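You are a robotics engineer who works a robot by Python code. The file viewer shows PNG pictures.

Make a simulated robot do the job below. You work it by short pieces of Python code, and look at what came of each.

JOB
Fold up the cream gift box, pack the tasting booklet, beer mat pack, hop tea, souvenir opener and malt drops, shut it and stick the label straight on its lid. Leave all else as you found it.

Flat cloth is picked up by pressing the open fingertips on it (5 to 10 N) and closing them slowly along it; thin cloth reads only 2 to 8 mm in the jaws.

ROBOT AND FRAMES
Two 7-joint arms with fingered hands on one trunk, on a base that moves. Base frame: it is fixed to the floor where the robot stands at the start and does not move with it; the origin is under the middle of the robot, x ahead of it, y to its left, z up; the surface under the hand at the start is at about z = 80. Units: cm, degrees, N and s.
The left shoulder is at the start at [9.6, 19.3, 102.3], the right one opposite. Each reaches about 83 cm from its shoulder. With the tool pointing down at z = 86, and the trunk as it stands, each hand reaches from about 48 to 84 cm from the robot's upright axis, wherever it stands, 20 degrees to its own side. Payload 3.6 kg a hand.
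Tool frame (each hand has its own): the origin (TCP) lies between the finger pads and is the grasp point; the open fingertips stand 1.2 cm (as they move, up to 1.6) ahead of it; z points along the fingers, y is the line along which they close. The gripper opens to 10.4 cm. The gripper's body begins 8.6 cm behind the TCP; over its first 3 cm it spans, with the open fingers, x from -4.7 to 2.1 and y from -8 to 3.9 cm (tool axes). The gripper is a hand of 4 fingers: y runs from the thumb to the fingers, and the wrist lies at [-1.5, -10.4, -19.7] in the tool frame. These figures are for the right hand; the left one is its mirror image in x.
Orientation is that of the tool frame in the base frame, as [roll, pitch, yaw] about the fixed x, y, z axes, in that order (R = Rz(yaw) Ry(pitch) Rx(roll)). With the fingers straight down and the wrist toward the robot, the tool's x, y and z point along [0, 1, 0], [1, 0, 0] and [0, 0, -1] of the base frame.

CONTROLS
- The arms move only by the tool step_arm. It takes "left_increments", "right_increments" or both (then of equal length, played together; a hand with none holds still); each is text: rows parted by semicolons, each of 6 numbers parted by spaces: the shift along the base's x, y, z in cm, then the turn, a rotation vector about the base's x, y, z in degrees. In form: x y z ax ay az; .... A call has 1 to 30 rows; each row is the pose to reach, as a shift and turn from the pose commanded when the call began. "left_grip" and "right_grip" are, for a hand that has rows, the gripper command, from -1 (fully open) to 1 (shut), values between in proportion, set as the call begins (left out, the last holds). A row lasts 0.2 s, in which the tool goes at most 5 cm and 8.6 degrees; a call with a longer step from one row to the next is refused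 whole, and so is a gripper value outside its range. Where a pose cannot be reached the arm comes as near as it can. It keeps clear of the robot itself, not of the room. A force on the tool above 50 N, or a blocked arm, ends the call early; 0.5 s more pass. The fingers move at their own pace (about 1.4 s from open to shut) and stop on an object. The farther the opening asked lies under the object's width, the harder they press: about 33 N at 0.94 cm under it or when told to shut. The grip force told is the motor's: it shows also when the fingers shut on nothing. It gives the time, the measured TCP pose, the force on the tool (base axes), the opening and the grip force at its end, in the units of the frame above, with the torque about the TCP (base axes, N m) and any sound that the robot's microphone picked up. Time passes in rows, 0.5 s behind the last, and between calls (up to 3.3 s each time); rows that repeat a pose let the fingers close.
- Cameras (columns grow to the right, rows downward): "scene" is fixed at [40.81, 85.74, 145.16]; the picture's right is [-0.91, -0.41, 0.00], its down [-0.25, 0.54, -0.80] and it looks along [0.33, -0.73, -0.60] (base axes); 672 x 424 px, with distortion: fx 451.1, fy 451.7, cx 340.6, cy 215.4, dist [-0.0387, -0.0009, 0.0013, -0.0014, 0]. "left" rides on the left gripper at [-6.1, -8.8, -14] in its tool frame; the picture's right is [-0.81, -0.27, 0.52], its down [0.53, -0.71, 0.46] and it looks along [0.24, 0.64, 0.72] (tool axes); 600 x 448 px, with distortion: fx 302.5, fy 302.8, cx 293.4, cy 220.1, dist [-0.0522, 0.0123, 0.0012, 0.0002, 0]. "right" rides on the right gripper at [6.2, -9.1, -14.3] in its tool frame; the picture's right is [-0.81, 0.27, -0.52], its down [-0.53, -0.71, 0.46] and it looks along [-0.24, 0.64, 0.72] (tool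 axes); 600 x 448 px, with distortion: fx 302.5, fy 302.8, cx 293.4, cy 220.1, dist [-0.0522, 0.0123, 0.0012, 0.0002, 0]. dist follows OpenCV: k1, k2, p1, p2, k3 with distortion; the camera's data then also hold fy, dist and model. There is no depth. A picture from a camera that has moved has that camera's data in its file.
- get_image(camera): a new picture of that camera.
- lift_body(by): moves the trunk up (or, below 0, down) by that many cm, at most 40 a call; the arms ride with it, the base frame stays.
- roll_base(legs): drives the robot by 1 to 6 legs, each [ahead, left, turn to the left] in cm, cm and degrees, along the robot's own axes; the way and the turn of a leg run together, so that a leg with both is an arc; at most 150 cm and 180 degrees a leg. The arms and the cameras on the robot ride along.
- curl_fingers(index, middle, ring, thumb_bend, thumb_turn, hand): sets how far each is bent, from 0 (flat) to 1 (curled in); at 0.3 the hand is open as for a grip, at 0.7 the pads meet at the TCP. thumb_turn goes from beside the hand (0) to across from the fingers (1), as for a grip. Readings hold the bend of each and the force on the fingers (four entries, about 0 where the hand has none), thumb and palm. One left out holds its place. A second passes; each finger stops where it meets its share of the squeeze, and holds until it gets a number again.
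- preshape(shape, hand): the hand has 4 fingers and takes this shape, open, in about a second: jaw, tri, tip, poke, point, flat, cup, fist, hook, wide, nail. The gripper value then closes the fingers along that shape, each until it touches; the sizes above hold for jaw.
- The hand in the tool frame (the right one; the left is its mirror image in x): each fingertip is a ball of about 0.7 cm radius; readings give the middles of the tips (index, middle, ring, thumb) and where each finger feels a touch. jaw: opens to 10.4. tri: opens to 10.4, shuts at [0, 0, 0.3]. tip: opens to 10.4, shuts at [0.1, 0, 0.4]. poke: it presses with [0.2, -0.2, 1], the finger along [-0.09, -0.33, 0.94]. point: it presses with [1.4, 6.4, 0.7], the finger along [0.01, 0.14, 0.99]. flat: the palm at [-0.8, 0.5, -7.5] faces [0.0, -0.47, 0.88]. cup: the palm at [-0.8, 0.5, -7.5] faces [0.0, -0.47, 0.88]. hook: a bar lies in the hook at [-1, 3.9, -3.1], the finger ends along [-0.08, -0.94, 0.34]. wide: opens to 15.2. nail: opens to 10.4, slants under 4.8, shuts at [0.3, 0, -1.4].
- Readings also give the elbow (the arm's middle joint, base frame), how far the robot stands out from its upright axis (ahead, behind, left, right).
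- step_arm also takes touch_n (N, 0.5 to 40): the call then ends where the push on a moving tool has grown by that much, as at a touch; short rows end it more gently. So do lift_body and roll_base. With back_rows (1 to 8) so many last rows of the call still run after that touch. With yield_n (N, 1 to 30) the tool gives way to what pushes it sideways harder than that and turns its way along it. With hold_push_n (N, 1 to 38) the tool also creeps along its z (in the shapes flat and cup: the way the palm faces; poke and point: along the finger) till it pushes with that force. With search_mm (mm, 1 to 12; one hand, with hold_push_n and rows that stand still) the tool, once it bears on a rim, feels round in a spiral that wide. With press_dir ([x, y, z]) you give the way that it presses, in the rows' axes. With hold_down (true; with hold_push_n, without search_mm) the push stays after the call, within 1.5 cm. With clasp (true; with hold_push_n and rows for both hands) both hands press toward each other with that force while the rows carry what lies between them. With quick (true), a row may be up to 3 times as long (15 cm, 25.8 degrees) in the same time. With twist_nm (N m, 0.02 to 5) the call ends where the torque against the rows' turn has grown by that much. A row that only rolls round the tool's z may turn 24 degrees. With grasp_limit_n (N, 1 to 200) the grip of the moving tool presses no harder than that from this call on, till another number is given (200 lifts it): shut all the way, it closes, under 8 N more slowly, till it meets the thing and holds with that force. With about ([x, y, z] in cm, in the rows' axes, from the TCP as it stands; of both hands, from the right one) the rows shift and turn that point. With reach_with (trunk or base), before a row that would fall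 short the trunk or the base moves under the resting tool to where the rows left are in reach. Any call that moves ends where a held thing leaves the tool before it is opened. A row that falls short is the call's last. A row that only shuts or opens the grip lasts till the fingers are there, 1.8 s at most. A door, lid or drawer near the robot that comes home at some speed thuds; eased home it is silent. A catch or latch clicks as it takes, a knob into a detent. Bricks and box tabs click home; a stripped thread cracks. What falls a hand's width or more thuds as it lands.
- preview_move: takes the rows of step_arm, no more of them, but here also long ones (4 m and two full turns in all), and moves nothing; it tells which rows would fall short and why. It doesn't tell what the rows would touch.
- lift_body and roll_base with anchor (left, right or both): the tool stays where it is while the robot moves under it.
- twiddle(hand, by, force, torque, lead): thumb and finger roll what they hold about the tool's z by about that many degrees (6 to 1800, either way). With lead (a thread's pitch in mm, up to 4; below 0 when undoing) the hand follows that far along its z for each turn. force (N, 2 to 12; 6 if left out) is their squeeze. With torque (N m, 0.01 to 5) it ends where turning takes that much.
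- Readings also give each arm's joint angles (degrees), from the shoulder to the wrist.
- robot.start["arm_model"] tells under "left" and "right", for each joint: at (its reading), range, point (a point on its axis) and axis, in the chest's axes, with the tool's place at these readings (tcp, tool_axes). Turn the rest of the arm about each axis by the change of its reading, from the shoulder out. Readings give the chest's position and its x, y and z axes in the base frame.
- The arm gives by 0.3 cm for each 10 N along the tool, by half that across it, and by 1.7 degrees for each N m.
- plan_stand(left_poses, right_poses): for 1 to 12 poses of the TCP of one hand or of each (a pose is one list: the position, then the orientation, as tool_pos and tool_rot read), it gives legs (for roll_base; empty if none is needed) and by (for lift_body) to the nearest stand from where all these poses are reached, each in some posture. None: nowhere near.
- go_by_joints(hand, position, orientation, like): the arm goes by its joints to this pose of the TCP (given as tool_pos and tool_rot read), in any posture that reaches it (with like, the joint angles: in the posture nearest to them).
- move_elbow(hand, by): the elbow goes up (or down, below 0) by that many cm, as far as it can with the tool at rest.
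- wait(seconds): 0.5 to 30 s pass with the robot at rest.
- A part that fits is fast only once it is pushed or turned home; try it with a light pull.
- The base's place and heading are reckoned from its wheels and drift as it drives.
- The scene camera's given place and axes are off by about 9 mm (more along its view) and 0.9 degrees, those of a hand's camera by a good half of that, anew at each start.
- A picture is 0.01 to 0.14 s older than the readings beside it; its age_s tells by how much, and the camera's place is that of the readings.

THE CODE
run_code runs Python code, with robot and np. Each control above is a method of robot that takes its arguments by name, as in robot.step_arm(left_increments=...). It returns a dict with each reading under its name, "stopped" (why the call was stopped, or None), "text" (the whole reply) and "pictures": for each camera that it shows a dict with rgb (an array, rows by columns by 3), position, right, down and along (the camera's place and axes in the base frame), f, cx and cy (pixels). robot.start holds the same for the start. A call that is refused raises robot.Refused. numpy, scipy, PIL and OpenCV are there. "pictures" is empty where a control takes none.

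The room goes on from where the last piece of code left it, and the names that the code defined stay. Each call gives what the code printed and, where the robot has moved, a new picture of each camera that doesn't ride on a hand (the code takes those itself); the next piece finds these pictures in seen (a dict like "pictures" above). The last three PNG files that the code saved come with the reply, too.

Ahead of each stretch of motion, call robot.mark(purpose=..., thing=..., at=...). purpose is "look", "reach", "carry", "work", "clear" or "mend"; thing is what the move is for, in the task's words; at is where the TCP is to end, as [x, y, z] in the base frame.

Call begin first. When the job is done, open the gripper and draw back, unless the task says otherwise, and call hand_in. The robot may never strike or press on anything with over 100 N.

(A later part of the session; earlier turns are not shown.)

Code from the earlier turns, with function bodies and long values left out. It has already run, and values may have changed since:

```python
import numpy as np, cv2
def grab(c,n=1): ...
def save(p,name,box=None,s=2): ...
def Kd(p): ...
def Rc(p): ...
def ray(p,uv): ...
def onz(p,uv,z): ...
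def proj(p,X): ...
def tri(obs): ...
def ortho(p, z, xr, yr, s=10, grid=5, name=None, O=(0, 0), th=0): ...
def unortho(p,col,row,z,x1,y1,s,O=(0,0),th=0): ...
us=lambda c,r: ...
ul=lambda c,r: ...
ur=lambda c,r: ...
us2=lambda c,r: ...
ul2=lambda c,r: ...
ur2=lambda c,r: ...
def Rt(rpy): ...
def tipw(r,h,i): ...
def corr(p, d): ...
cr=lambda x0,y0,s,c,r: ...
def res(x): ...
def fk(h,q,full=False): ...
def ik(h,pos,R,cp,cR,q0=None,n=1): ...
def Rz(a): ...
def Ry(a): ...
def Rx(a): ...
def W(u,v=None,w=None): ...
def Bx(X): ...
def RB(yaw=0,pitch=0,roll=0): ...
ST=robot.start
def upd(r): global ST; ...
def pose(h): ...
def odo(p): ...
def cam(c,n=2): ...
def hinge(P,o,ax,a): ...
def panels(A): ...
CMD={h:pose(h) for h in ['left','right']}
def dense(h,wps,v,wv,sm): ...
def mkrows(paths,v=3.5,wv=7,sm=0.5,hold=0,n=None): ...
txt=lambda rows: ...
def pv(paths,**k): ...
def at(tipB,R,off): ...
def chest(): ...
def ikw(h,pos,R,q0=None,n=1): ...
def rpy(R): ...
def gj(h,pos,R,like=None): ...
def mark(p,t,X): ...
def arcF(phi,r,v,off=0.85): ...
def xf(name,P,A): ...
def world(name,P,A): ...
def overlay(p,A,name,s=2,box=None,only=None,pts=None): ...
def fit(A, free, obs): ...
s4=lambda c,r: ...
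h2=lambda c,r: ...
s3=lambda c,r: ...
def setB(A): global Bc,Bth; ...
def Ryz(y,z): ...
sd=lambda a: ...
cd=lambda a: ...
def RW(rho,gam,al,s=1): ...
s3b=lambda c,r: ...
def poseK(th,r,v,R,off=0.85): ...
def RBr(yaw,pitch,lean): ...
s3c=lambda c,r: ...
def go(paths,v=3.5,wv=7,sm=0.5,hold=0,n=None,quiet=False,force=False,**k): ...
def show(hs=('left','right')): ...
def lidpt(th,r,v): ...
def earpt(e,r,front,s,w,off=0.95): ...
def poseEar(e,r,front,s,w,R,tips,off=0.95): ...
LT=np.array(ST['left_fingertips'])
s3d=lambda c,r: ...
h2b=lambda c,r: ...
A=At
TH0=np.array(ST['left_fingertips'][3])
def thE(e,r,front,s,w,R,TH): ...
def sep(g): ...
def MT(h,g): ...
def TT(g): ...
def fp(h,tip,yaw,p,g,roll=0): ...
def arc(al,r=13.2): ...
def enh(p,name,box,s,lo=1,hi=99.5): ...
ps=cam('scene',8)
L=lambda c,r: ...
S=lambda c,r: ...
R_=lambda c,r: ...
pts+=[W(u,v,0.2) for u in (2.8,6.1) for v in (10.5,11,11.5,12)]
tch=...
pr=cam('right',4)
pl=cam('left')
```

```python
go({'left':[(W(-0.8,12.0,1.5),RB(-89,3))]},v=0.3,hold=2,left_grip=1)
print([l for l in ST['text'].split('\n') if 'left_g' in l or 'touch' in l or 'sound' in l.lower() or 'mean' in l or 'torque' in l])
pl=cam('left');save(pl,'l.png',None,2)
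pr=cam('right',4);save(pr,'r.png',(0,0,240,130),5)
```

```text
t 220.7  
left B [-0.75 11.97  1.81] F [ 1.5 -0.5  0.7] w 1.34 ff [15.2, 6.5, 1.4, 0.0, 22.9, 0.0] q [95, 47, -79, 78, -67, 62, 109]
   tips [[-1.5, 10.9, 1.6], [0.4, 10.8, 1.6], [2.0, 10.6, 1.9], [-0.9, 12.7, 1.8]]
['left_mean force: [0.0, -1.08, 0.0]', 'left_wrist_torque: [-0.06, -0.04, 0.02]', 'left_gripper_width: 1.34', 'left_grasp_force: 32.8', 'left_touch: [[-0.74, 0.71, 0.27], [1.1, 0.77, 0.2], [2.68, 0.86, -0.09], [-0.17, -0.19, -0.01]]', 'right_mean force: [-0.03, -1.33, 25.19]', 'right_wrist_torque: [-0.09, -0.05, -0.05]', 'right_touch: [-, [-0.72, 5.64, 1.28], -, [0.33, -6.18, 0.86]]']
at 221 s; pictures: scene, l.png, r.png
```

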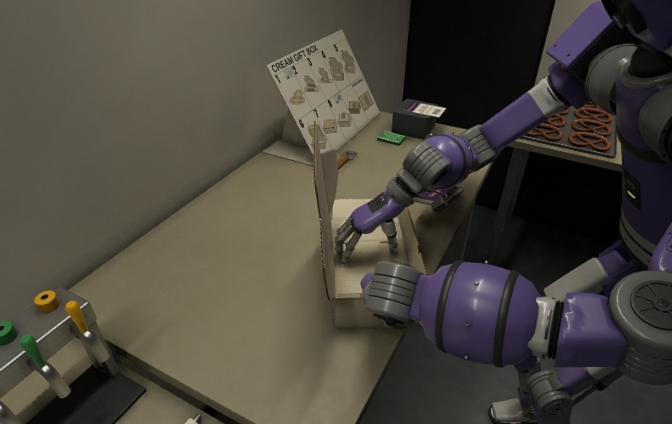

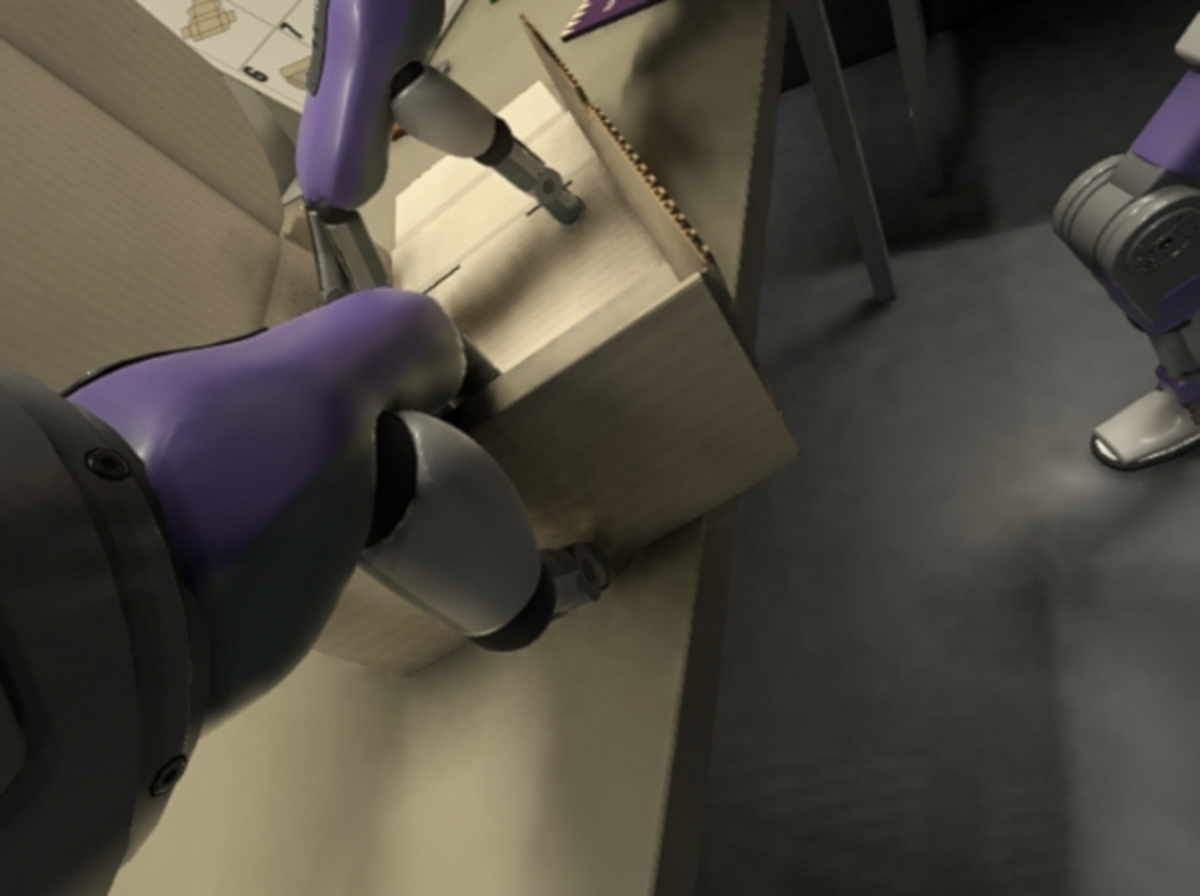

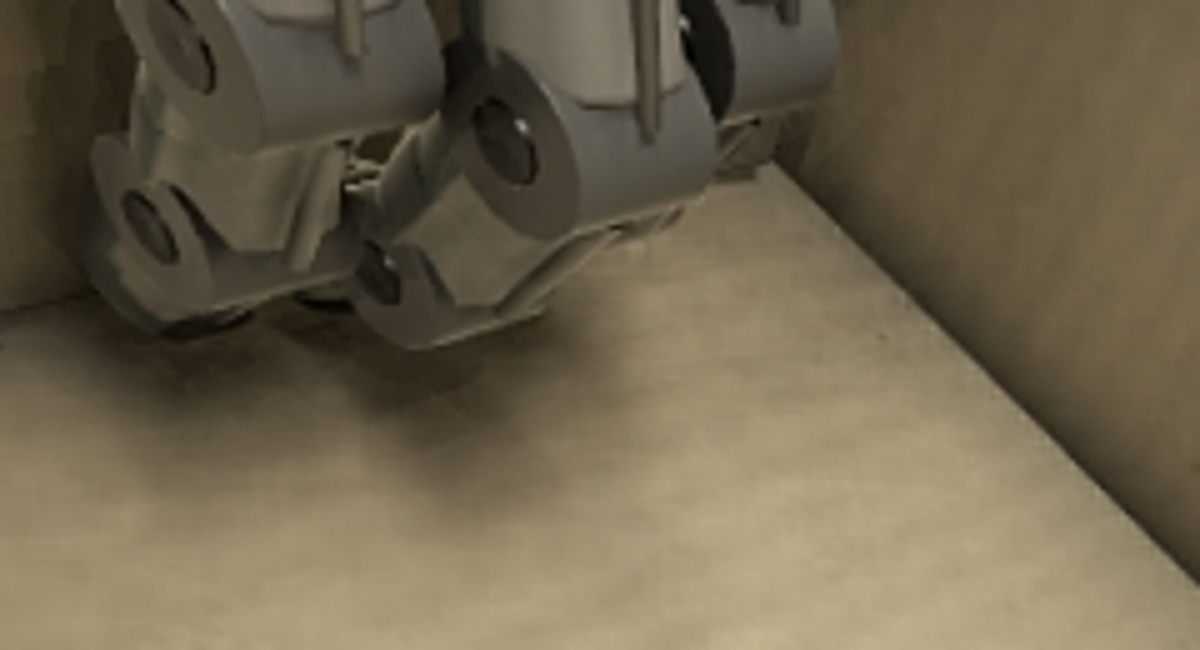

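```python
print(ST['text']);print([k for k in ST])
pr=cam('right',8);enh(pr,'r.png',(0,0,190,90),7)
print(Bx(onz(pr,[cr(0,0,5,772,163),cr(0,0,5,755,180),cr(0,0,5,0,345),cr(0,0,5,0,315)],80.0)).round(2))
```

```text
time_s: 220.7
left_tool_pos: [55.79, 32.17, 81.61]
left_tool_rot: [177.2, 0.1, 27.0]
left_force: [1.6, 0.2, 0.7]
left_mean force: [0.0, -1.08, 0.0]
left_wrist_torque: [-0.06, -0.04, 0.02]
left_gripper_width: 1.34
left_grasp_force: 32.8
left_shape: jaw
left_bend: [0.68, 0.67, 0.66, 0.66, 1.0]
left_finger forces: [15.2, 6.5, 1.4, 0.0, 22.9, 0.0]
left_fingertips: [[-0.76, 1.09, 0.26], [1.09, 1.19, 0.3], [2.74, 1.37, -0.06], [-0.12, -0.69, -0.02]]
left_touch: [[-0.74, 0.71, 0.27], [1.1, 0.77, 0.2], [2.68, 0.86, -0.09], [-0.17, -0.19, -0.01]]
left_joint angles: [94.7, 46.9, -79.1, 77.9, -66.6, 62.0, 109.2]
left_elbow: [23.77, 42.7, 106.61]
right_tool_pos: [64.86, 15.85, 81.35]
right_tool_rot: [178.9, 3.0, 128.5]
right_force: [-0.8, -3.0, 24.9]
right_mean force: [-0.03, -1.33, 25.19]
right_still pressing with: 26
right_wrist_torque: [-0.09, -0.05, -0.05]
right_gripper_width: 9.25
right_grasp_force: 0.1
right_shape: jaw
right_bend: [0.34, 0.34, 0.34, 0.35, 0.98]
right_finger forces: [0.0, 12.8, 0.1, 0.0, 11.6, 0.0]
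right_fingertips: [[0.58, 5.42, 0.39], [-1.14, 5.41, 0.42], [-2.8, 5.38, 0.0], [-0.06, -5.46, 0.26]]
right_touch: [-, [-0.72, 5.64, 1.28], -, [0.33, -6.18, 0.86]]
right_joint angles: [65.4, 17.5, -49.2, 102.6, 13.7, -83.9, 38.2]
right_elbow: [50.83, -17.98, 91.96]
left joints allow a turn about the tool's z of: [310.0, -40.0]
trunk travel left (down, up): [-38.9, 14.7]
robot x, y, heading: [15.17, -5.79, 25.8]
stands out: [61.8, 26.2, 47.0, 33.5]
chest position: [19.97, -3.51, 116.63]
chest axes: [[0.7895, 0.3777, -0.4837], [-0.4316, 0.9021, 0.0001], [0.4364, 0.2087, 0.8752]]
stops so far: 1, the hardest at 56 N
['stopped', 'text', 'time_s', 'left_tool_pos', 'left_tool_rot', 'left_force', 'left_mean force', 'left_wrist_torque', 'left_gripper_width', 'left_grasp_force', 'left_shape', 'left_bend', 'left_finger forces', 'left_fingertips', 'left_touch', 'left_joint angles', 'left_elbow', 'right_tool_pos', 'right_tool_rot', 'right_force', 'right_mean force', 'right_still pressing with', 'right_wrist_torque', 'right_gripper_width', 'right_grasp_force', 'right_shape', 'right_bend', 'right_finger forces', 'right_fingertips', 'right_touch', 'right_joint angles', 'right_elbow', "left joints allow a turn about the tool's z of", 'trunk travel left (down, up)', 'robot x, y, heading', 'stands out', 'chest position', 'chest axes', 'stops so far', 'pictures']
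[[ 8.13 11.62  0.2 ]
 [ 7.58 11.4   0.2 ]
 [-2.32 11.25  0.2 ]
 [-2.08 11.58  0.2 ]]
at 221 s; pictures: r.png
```

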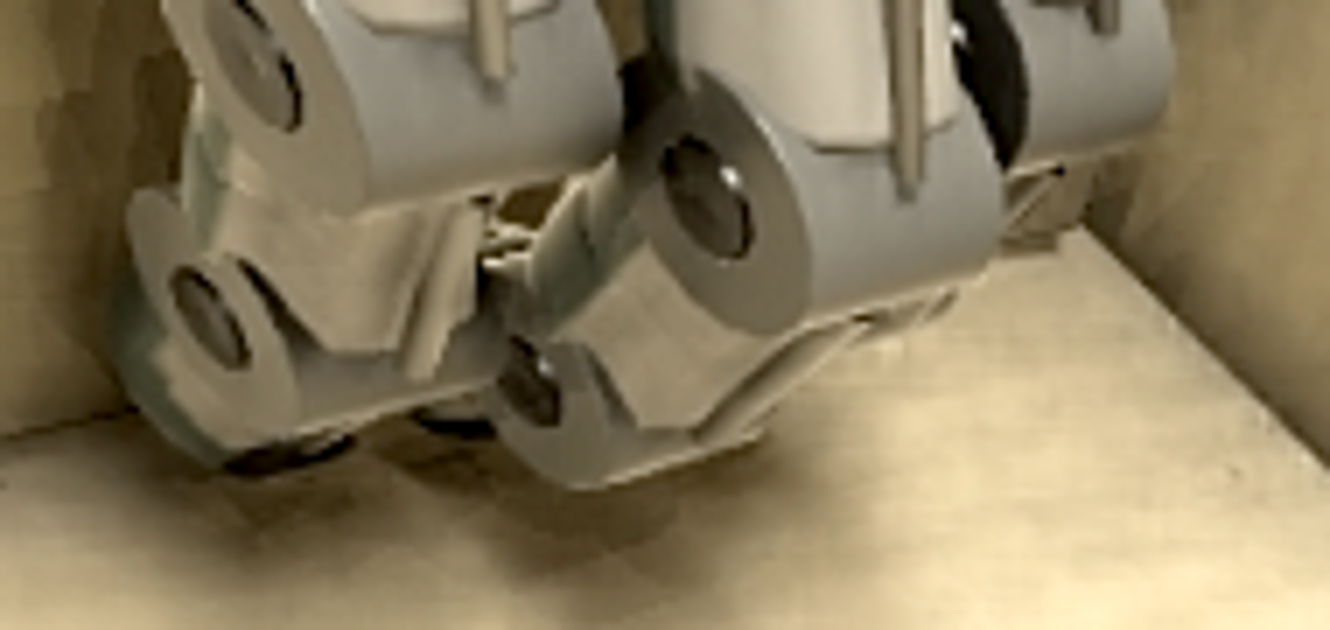

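```python
go({'left':[(W(-0.8,12.5,1.45),RB(-90,3))]},v=0.25,hold=2,left_grip=1)
print([l for l in ST['text'].split('\n') if 'left_g' in l or 'touch' in l or 'sound' in l.lower() or 'mean' in l or 'torque' in l])
pr=cam('right',8);enh(pr,'r.png',(0,0,190,90),7)
```

```text
left off by 0.67 0.4
t 221.9  
left B [-0.77 11.93  1.79] F [-1.6 -6.6 -0.4] w 0.91 ff [19.0, 9.8, 1.7, 0.0, 23.5, 0.0] q [95, 47, -79, 77, -66, 63, 108]
   tips [[-1.4, 10.8, 1.5], [0.5, 10.8, 1.6], [1.9, 10.6, 2.0], [-0.9, 12.6, 1.8]]
['left_mean force: [1.45, -7.52, 0.34]', 'left_wrist_torque: [-0.13, -0.06, -0.03]', 'left_gripper_width: 0.91', 'left_grasp_force: 33.3', 'left_touch: [[-0.71, 0.75, 0.4], [1.21, 0.8, 0.3], [2.7, 0.8, -0.17], [-0.09, -0.29, 0.02]]', 'right_mean force: [-0.52, -0.95, 24.66]', 'right_wrist_torque: [-0.12, 0.12, -0.09]', 'right_touch: [-, [-0.78, 5.6, 1.23], -, [0.26, -5.93, 0.87]]']
at 222 s; pictures: scene, r.png
```

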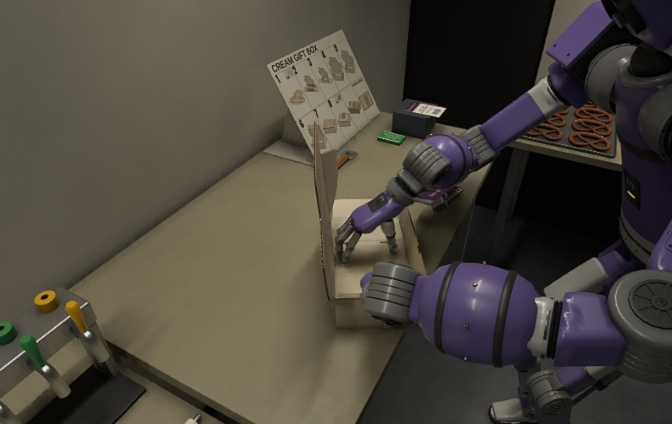

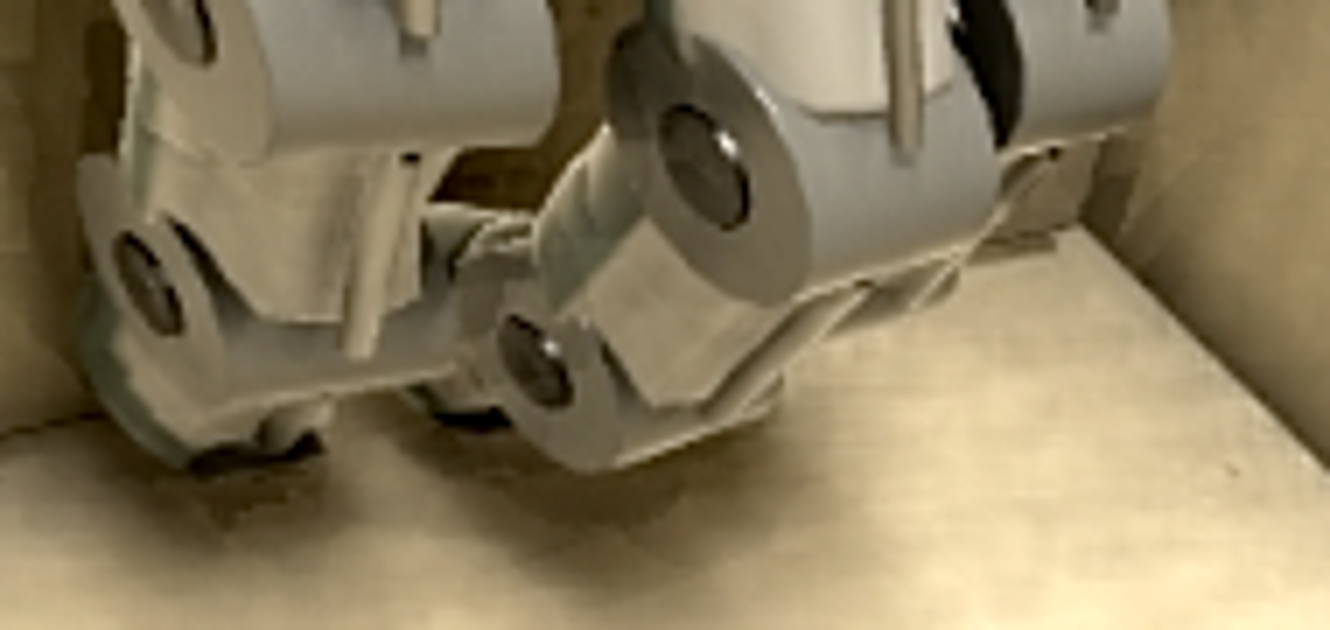

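```python
mark('work','cream gift box',W(-0.8,11.6,2.6))
go({'left':[(W(-0.8,11.3,1.9),RB(-90,3)),(W(-0.8,11.2,2.6),RB(-90,2))]},v=0.6,left_grip=0.55)
pr=cam('right',8);enh(pr,'r.png',(0,0,190,90),7)
pl=cam('left');save(pl,'l.png',None,2)
```

```text
t 223.0  
left B [-0.69 11.64  2.74] F [0.5 0.6 0. ] w 2.35 ff [0.0, 0.0, 0.0, 0.0, 0.0, 0.1] q [96, 47, -79, 79, -68, 63, 111]
   tips [[-1.4, 9.8, 2.4], [0.4, 9.9, 2.4], [2.1, 9.6, 2.8], [-0.8, 13.3, 2.6]]
at 223 s; pictures: scene, r.png, l.png
```

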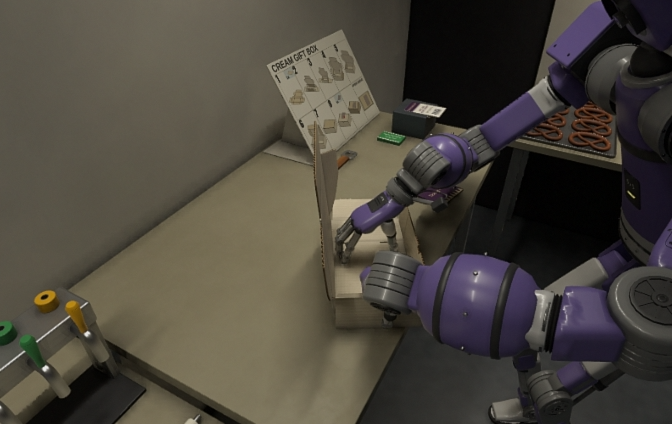

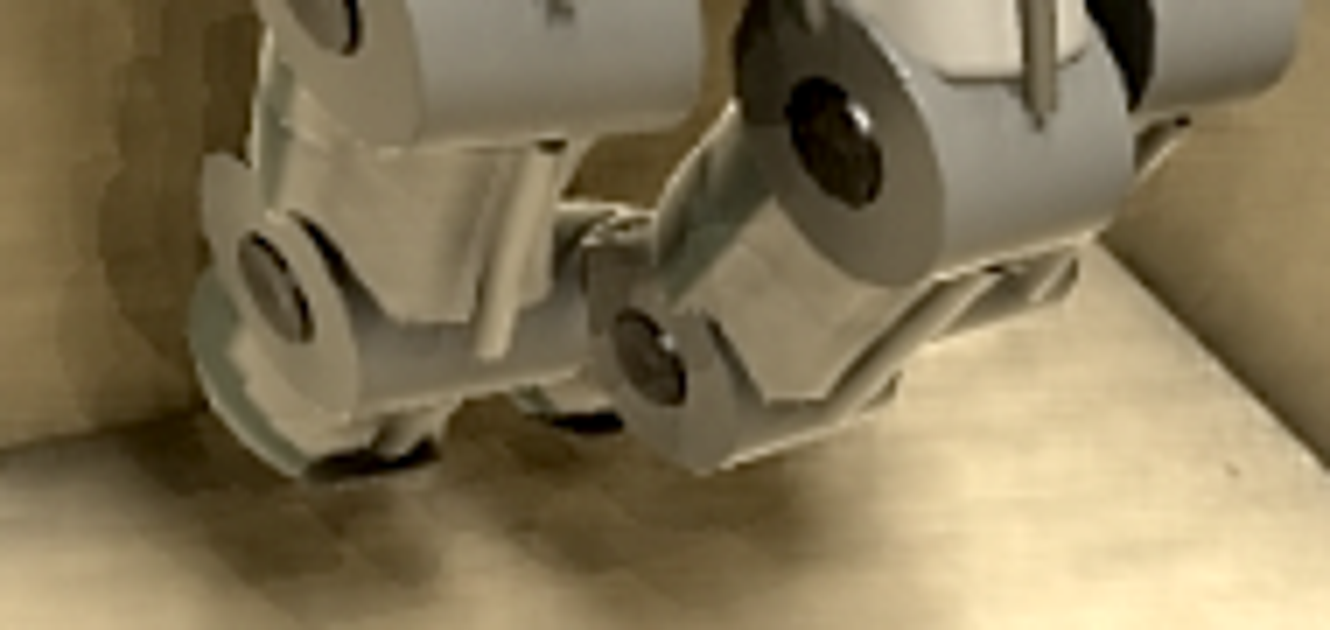

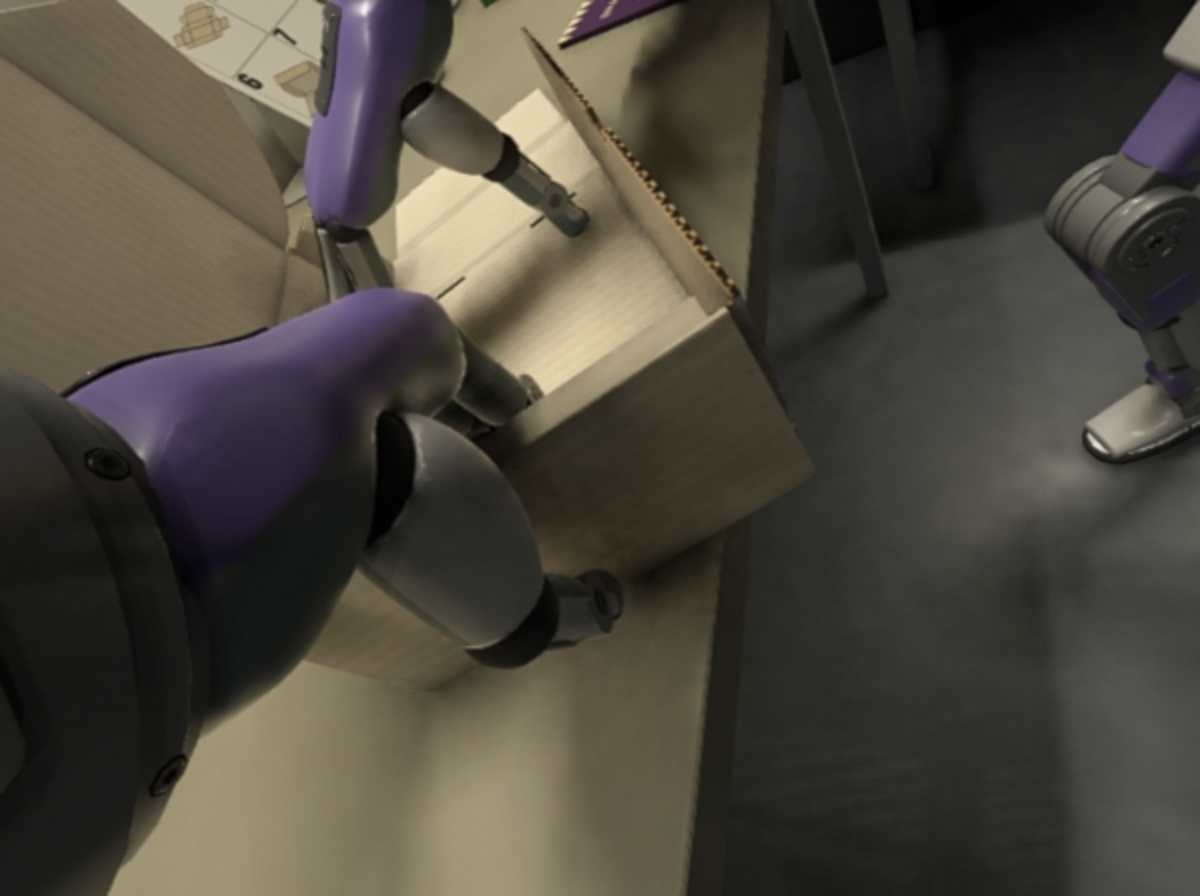

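```python
A.update(sL=90,aL=90,bL=90,eKL=90,eFL=90,K=85,F=86)
ps=cam('scene',4);pl=cam('left',4);pr=cam('right',4)
overlay(ps,A,'s.png',4,(280,110,450,335));overlay(pl,A,'l.png');overlay(pr,A,'r.png')
```

```text
at 223 s; pictures: s.png, l.png, r.png
```

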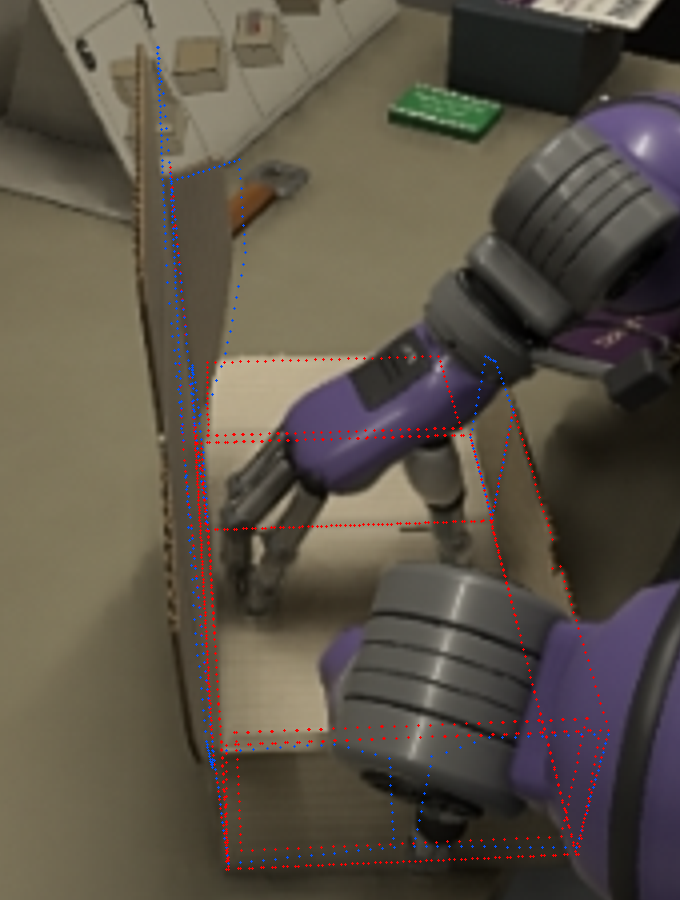

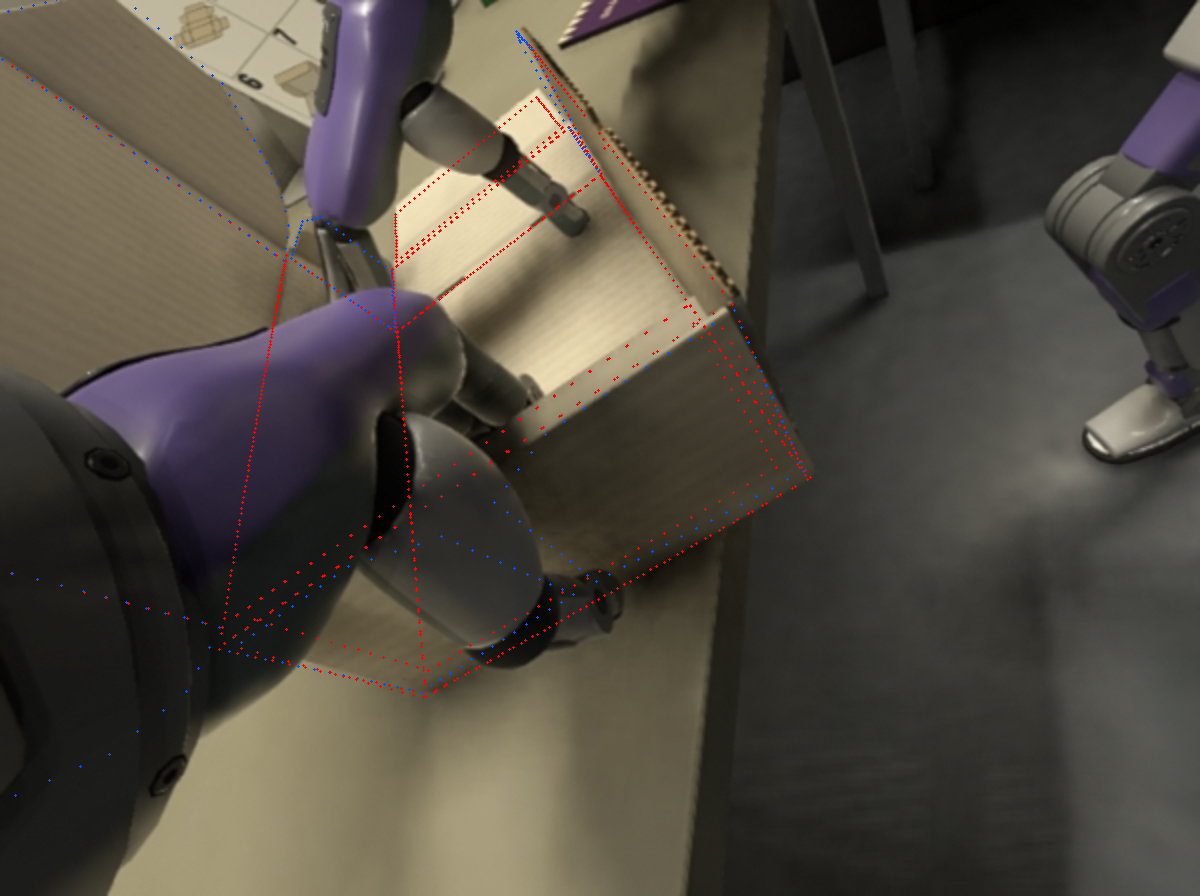

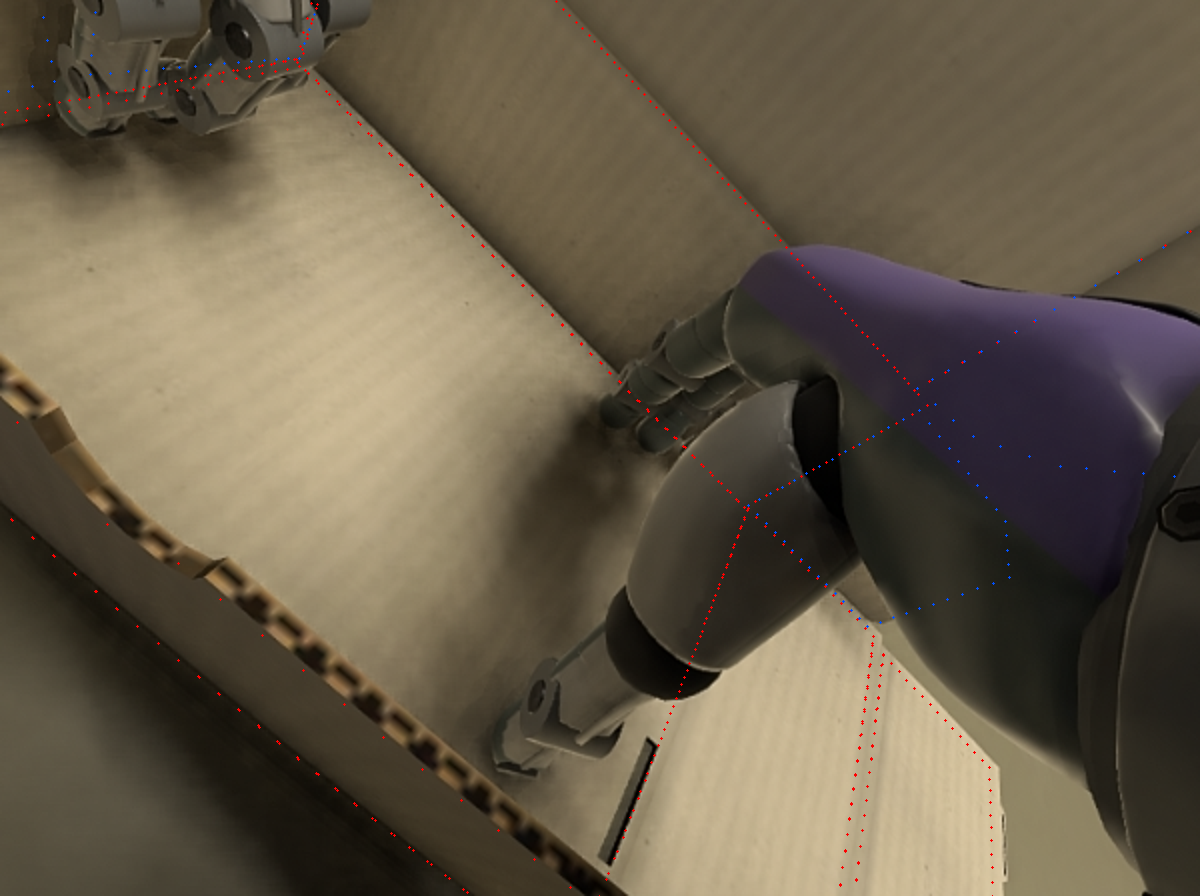

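```python
A.update(K=83.5,F=85,lid=1,wR=27)
mark('work','cream gift box',W(-0.8,11.8,2.6))
go({'left':[(W(-0.8,11.8,2.6),RB(-90,0))]},hold=6,left_grip=1,hold_push_n=18,hold_down=True)
show(['right'])
CMD['right']=pose('right')
RT=LT*np.array([-1,1,1]);THR=TH0*np.array([-1,1,1])
Rw=RB(10,38);Rk=RB(55,38);Rk2=RB(65,42)
wing=[(W(0.3,-8.5,5),RB(12,12)),(W(1.5,-12,9),RB(11,30)),(W(3.2,-13.7,10.3),Rw),(W(8.0,-14,10.3),Rw,1.8)]
rnd=[(W(4.5,-16,10),RB(16,38)),(W(4.5,-22.5,8),RB(38,38)),(W(8,-24,4.5),Rk),(W(11.2,-22,3.6),Rk),(W(11.2,-17.4,3.2),Rk)]
q=None
for p in wing+rnd+[poseEar(139,5.4,False,-1,3.2,Rk2,RT)[0]]: q=ikw('right',p[0],p[1],q)
```

```text
left off by 0.44 0.6
t 224.9  
left B [-0.5  12.11  2.49] F [-0.6 -0.6 11.4] w 0.75 ff [18.2, 9.9, 5.1, 0.1, 33.0, 0.0] q [96, 47, -80, 79, -69, 63, 111]
   tips [[-1.4, 10.8, 2.1], [0.5, 10.6, 2.3], [2.2, 10.6, 2.5], [-0.6, 12.5, 2.3]]
t 224.9  
right B [ 0.08 -6.69  1.55] F [-0.9 -1.4 24.6] w 9.42 ff [0.1, 10.1, 0.0, 0.0, 14.4, 0.0] q [65, 18, -49, 102, 14, -84, 38]
   tips [[5.3, -5.0, 1.2], [5.7, -6.6, 1.3], [5.9, -8.3, 1.8], [-5.1, -7.8, 1.2]]
right q [ 80.  34. -69. 113.  17. -73.  61.] err 0.0 margin 31 elbowB [-26. -39.  19.] wristB [-13. -13.  22.]
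right q [ 59.  36. -49. 121.  -3. -63.  53.] err 0.0 margin 23 elbowB [-33. -40.  14.] wristB [-17. -17.  21.]
right q [ 49.  32. -38. 120. -10. -54.  47.] err 0.0 margin 24 elbowB [-36. -38.  11.] wristB [-17. -19.  19.]
right q [ 58.  32. -42. 110.  -7. -49.  50.] err 0.0 margin 34 elbowB [-32. -38.  13.] wristB [-12. -19.  19.]
right q [ 51.  38. -36. 116.   1. -43.  44.] err 0.0 margin 28 elbowB [-36. -42.  13.] wristB [-15. -23.  19.]
right q [ 44.  39. -14. 100.  79. -35. -37.] err 0.0 margin 44 elbowB [-38. -43.  13.] wristB [-11. -36.  17.]
right q [ 59.  26.  -6.  67.  96. -64. -75.] err 0.0 margin 49 elbowB [-31. -37.  13.] wristB [ -2. -42.  14.]
right q [ 65.  22.  -8.  56.  94. -64. -79.] err 0.0 margin 45 elbowB [-28. -35.  14.] wristB [  1. -40.  13.]
right q [ 64.  20. -12.  61.  93. -58. -76.] err 0.0 margin 43 elbowB [-28. -34.  13.] wristB [  1. -35.  12.]
right q [ 49.  22. -19.  86.  95. -53. -70.] err 0.0 margin 45 elbowB [-35. -34.   9.] wristB [ -7. -28.  11.]
at 225 s; pictures: scene
```

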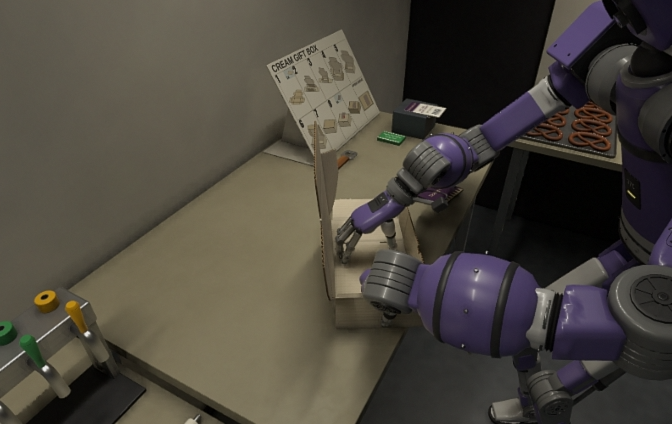

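```python
mark('mend','cream gift box',wing[-1][0])
go({'right':wing},v=3,wv=7,right_grip=0.7,hold=1)
print(ST['right_elbow']);show(['left'])
ps=cam('scene');pl=cam('left');pr=cam('right')
overlay(ps,dict(A,wR=-10),'s.png',4,(280,110,450,335));overlay(pl,dict(A,wR=-10),'l.png');overlay(pr,dict(A,wR=-10),'r.png')
```

```text
right off by 1.5 0.8
t 227.3  
right B [  7.6  -14.02   8.85] F [-2.3  0.7  0.2] w 1.58 ff [0.0, 1.5, 0.0, 0.1, 0.0, 0.0] q [55, 31, -40, 109, -7, -48, 48]
   tips [[8.9, -13.2, 9.5], [9.1, -14.9, 9.4], [9.3, -16.6, 9.8], [6.7, -14.2, 7.7]]
[48.98, -26.87, 92.14]
t 227.3  
left B [-0.54 12.13  2.35] F [-1.3 -0.4 16.4] w 0.76 ff [21.3, 9.2, 3.0, 0.1, 33.2, 0.0] q [96, 47, -80, 79, -69, 63, 111]
   tips [[-1.2, 10.7, 1.9], [0.5, 10.7, 2.1], [2.3, 10.8, 2.5], [-0.6, 12.5, 2.1]]
at 227 s; pictures: scene, s.png, l.png, r.png
```

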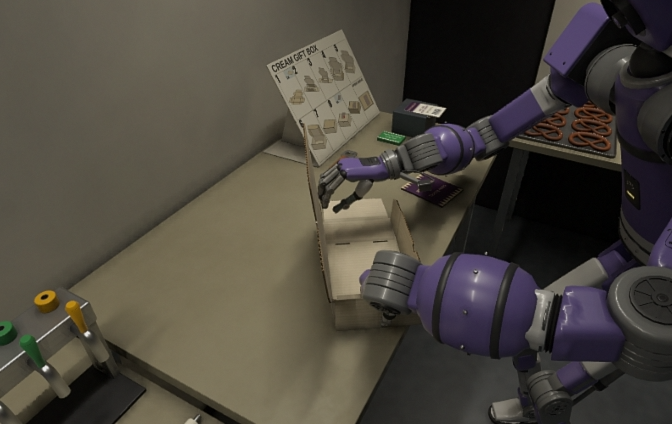

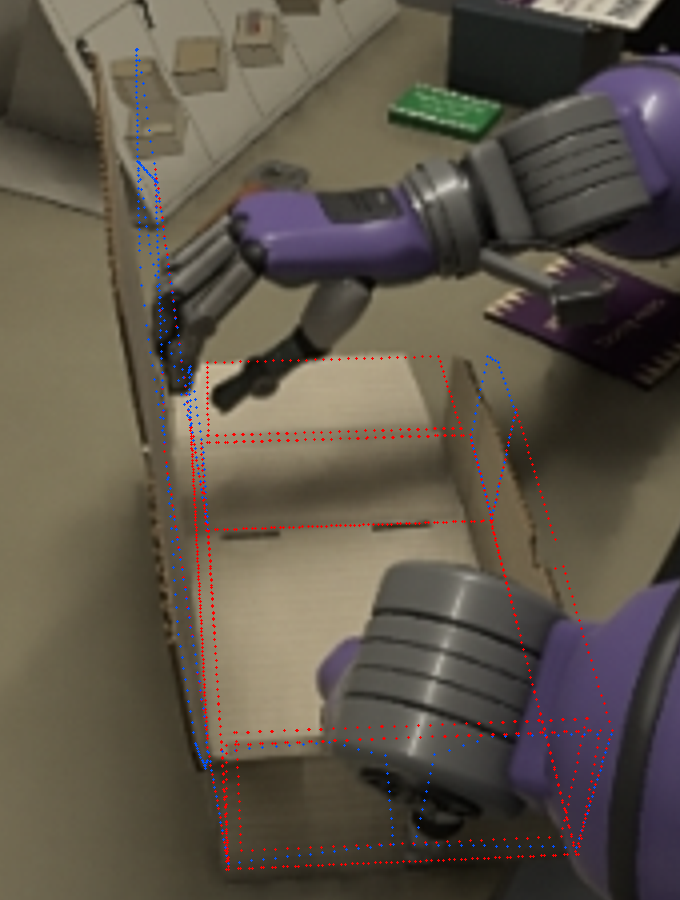

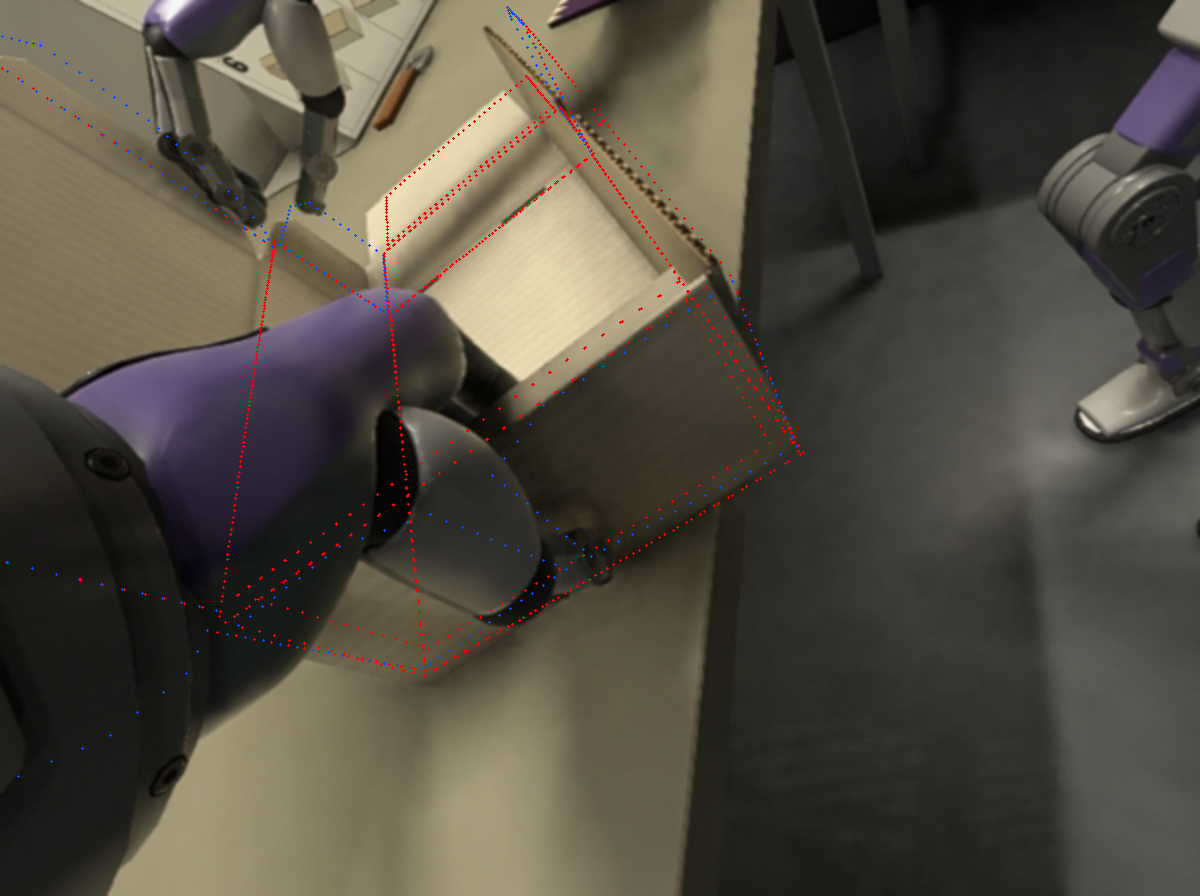

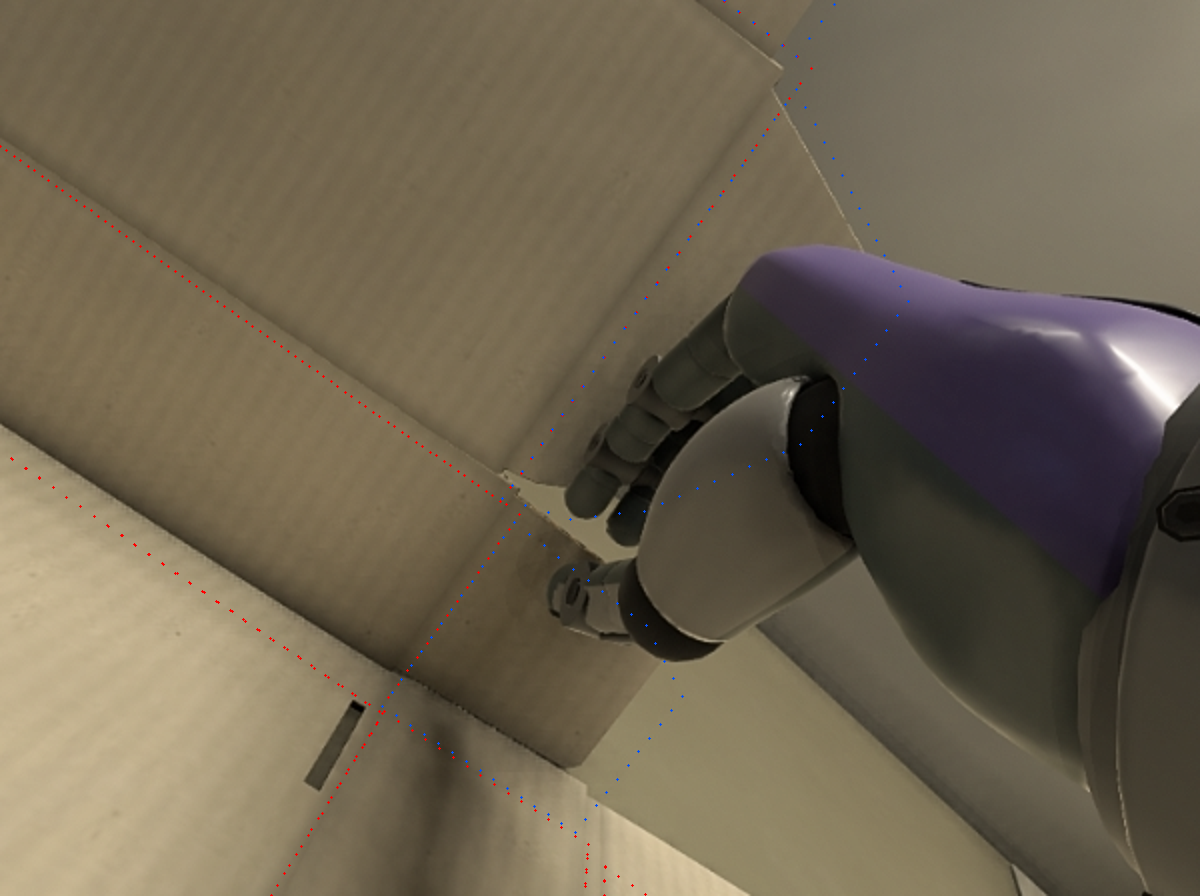

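```python
rnd=[(W(5.2,-16,9),RB(16,38)),(W(5,-22.5,7.5),RB(38,37)),(W(8.5,-24,4.5),RB(55,36)),(W(11.8,-22,3.6),RB(56,36))]
mark('reach','cream gift box',rnd[-1][0])
go({'right':rnd},v=3.2,sm=0.35)
print(ST['right_elbow']);show(['left'])
ps=cam('scene');pl=cam('left');pr=cam('right')
overlay(ps,dict(A,wR=0),'s.png',4,(280,110,450,335));overlay(pl,dict(A,wR=0),'l.png');overlay(pr,dict(A,wR=0),'r.png')
```

```text
t 230.1  
right B [ 11.9  -22.08   3.72] F [ 0.  -0.4  0.2] w 1.59 ff [0.0, 0.0, 0.0, 0.0, 0.0, 0.0] q [105, 40, -113, 53, 21, 43, 61]
   tips [[12.2, -20.6, 4.3], [13.7, -21.5, 4.4], [15.0, -22.6, 4.6], [11.3, -22.9, 2.6]]
[59.96, -25.85, 108.39]
t 230.1  
left B [-0.53 12.13  2.33] F [-0.5  1.4 17.9] w 0.76 ff [21.2, 9.1, 3.0, 0.1, 33.7, 0.1] q [96, 47, -80, 79, -69, 63, 111]
   tips [[-1.2, 10.7, 1.9], [0.5, 10.7, 2.1], [2.3, 10.8, 2.5], [-0.6, 12.5, 2.1]]
at 230 s; pictures: scene, s.png, l.png, r.png
```

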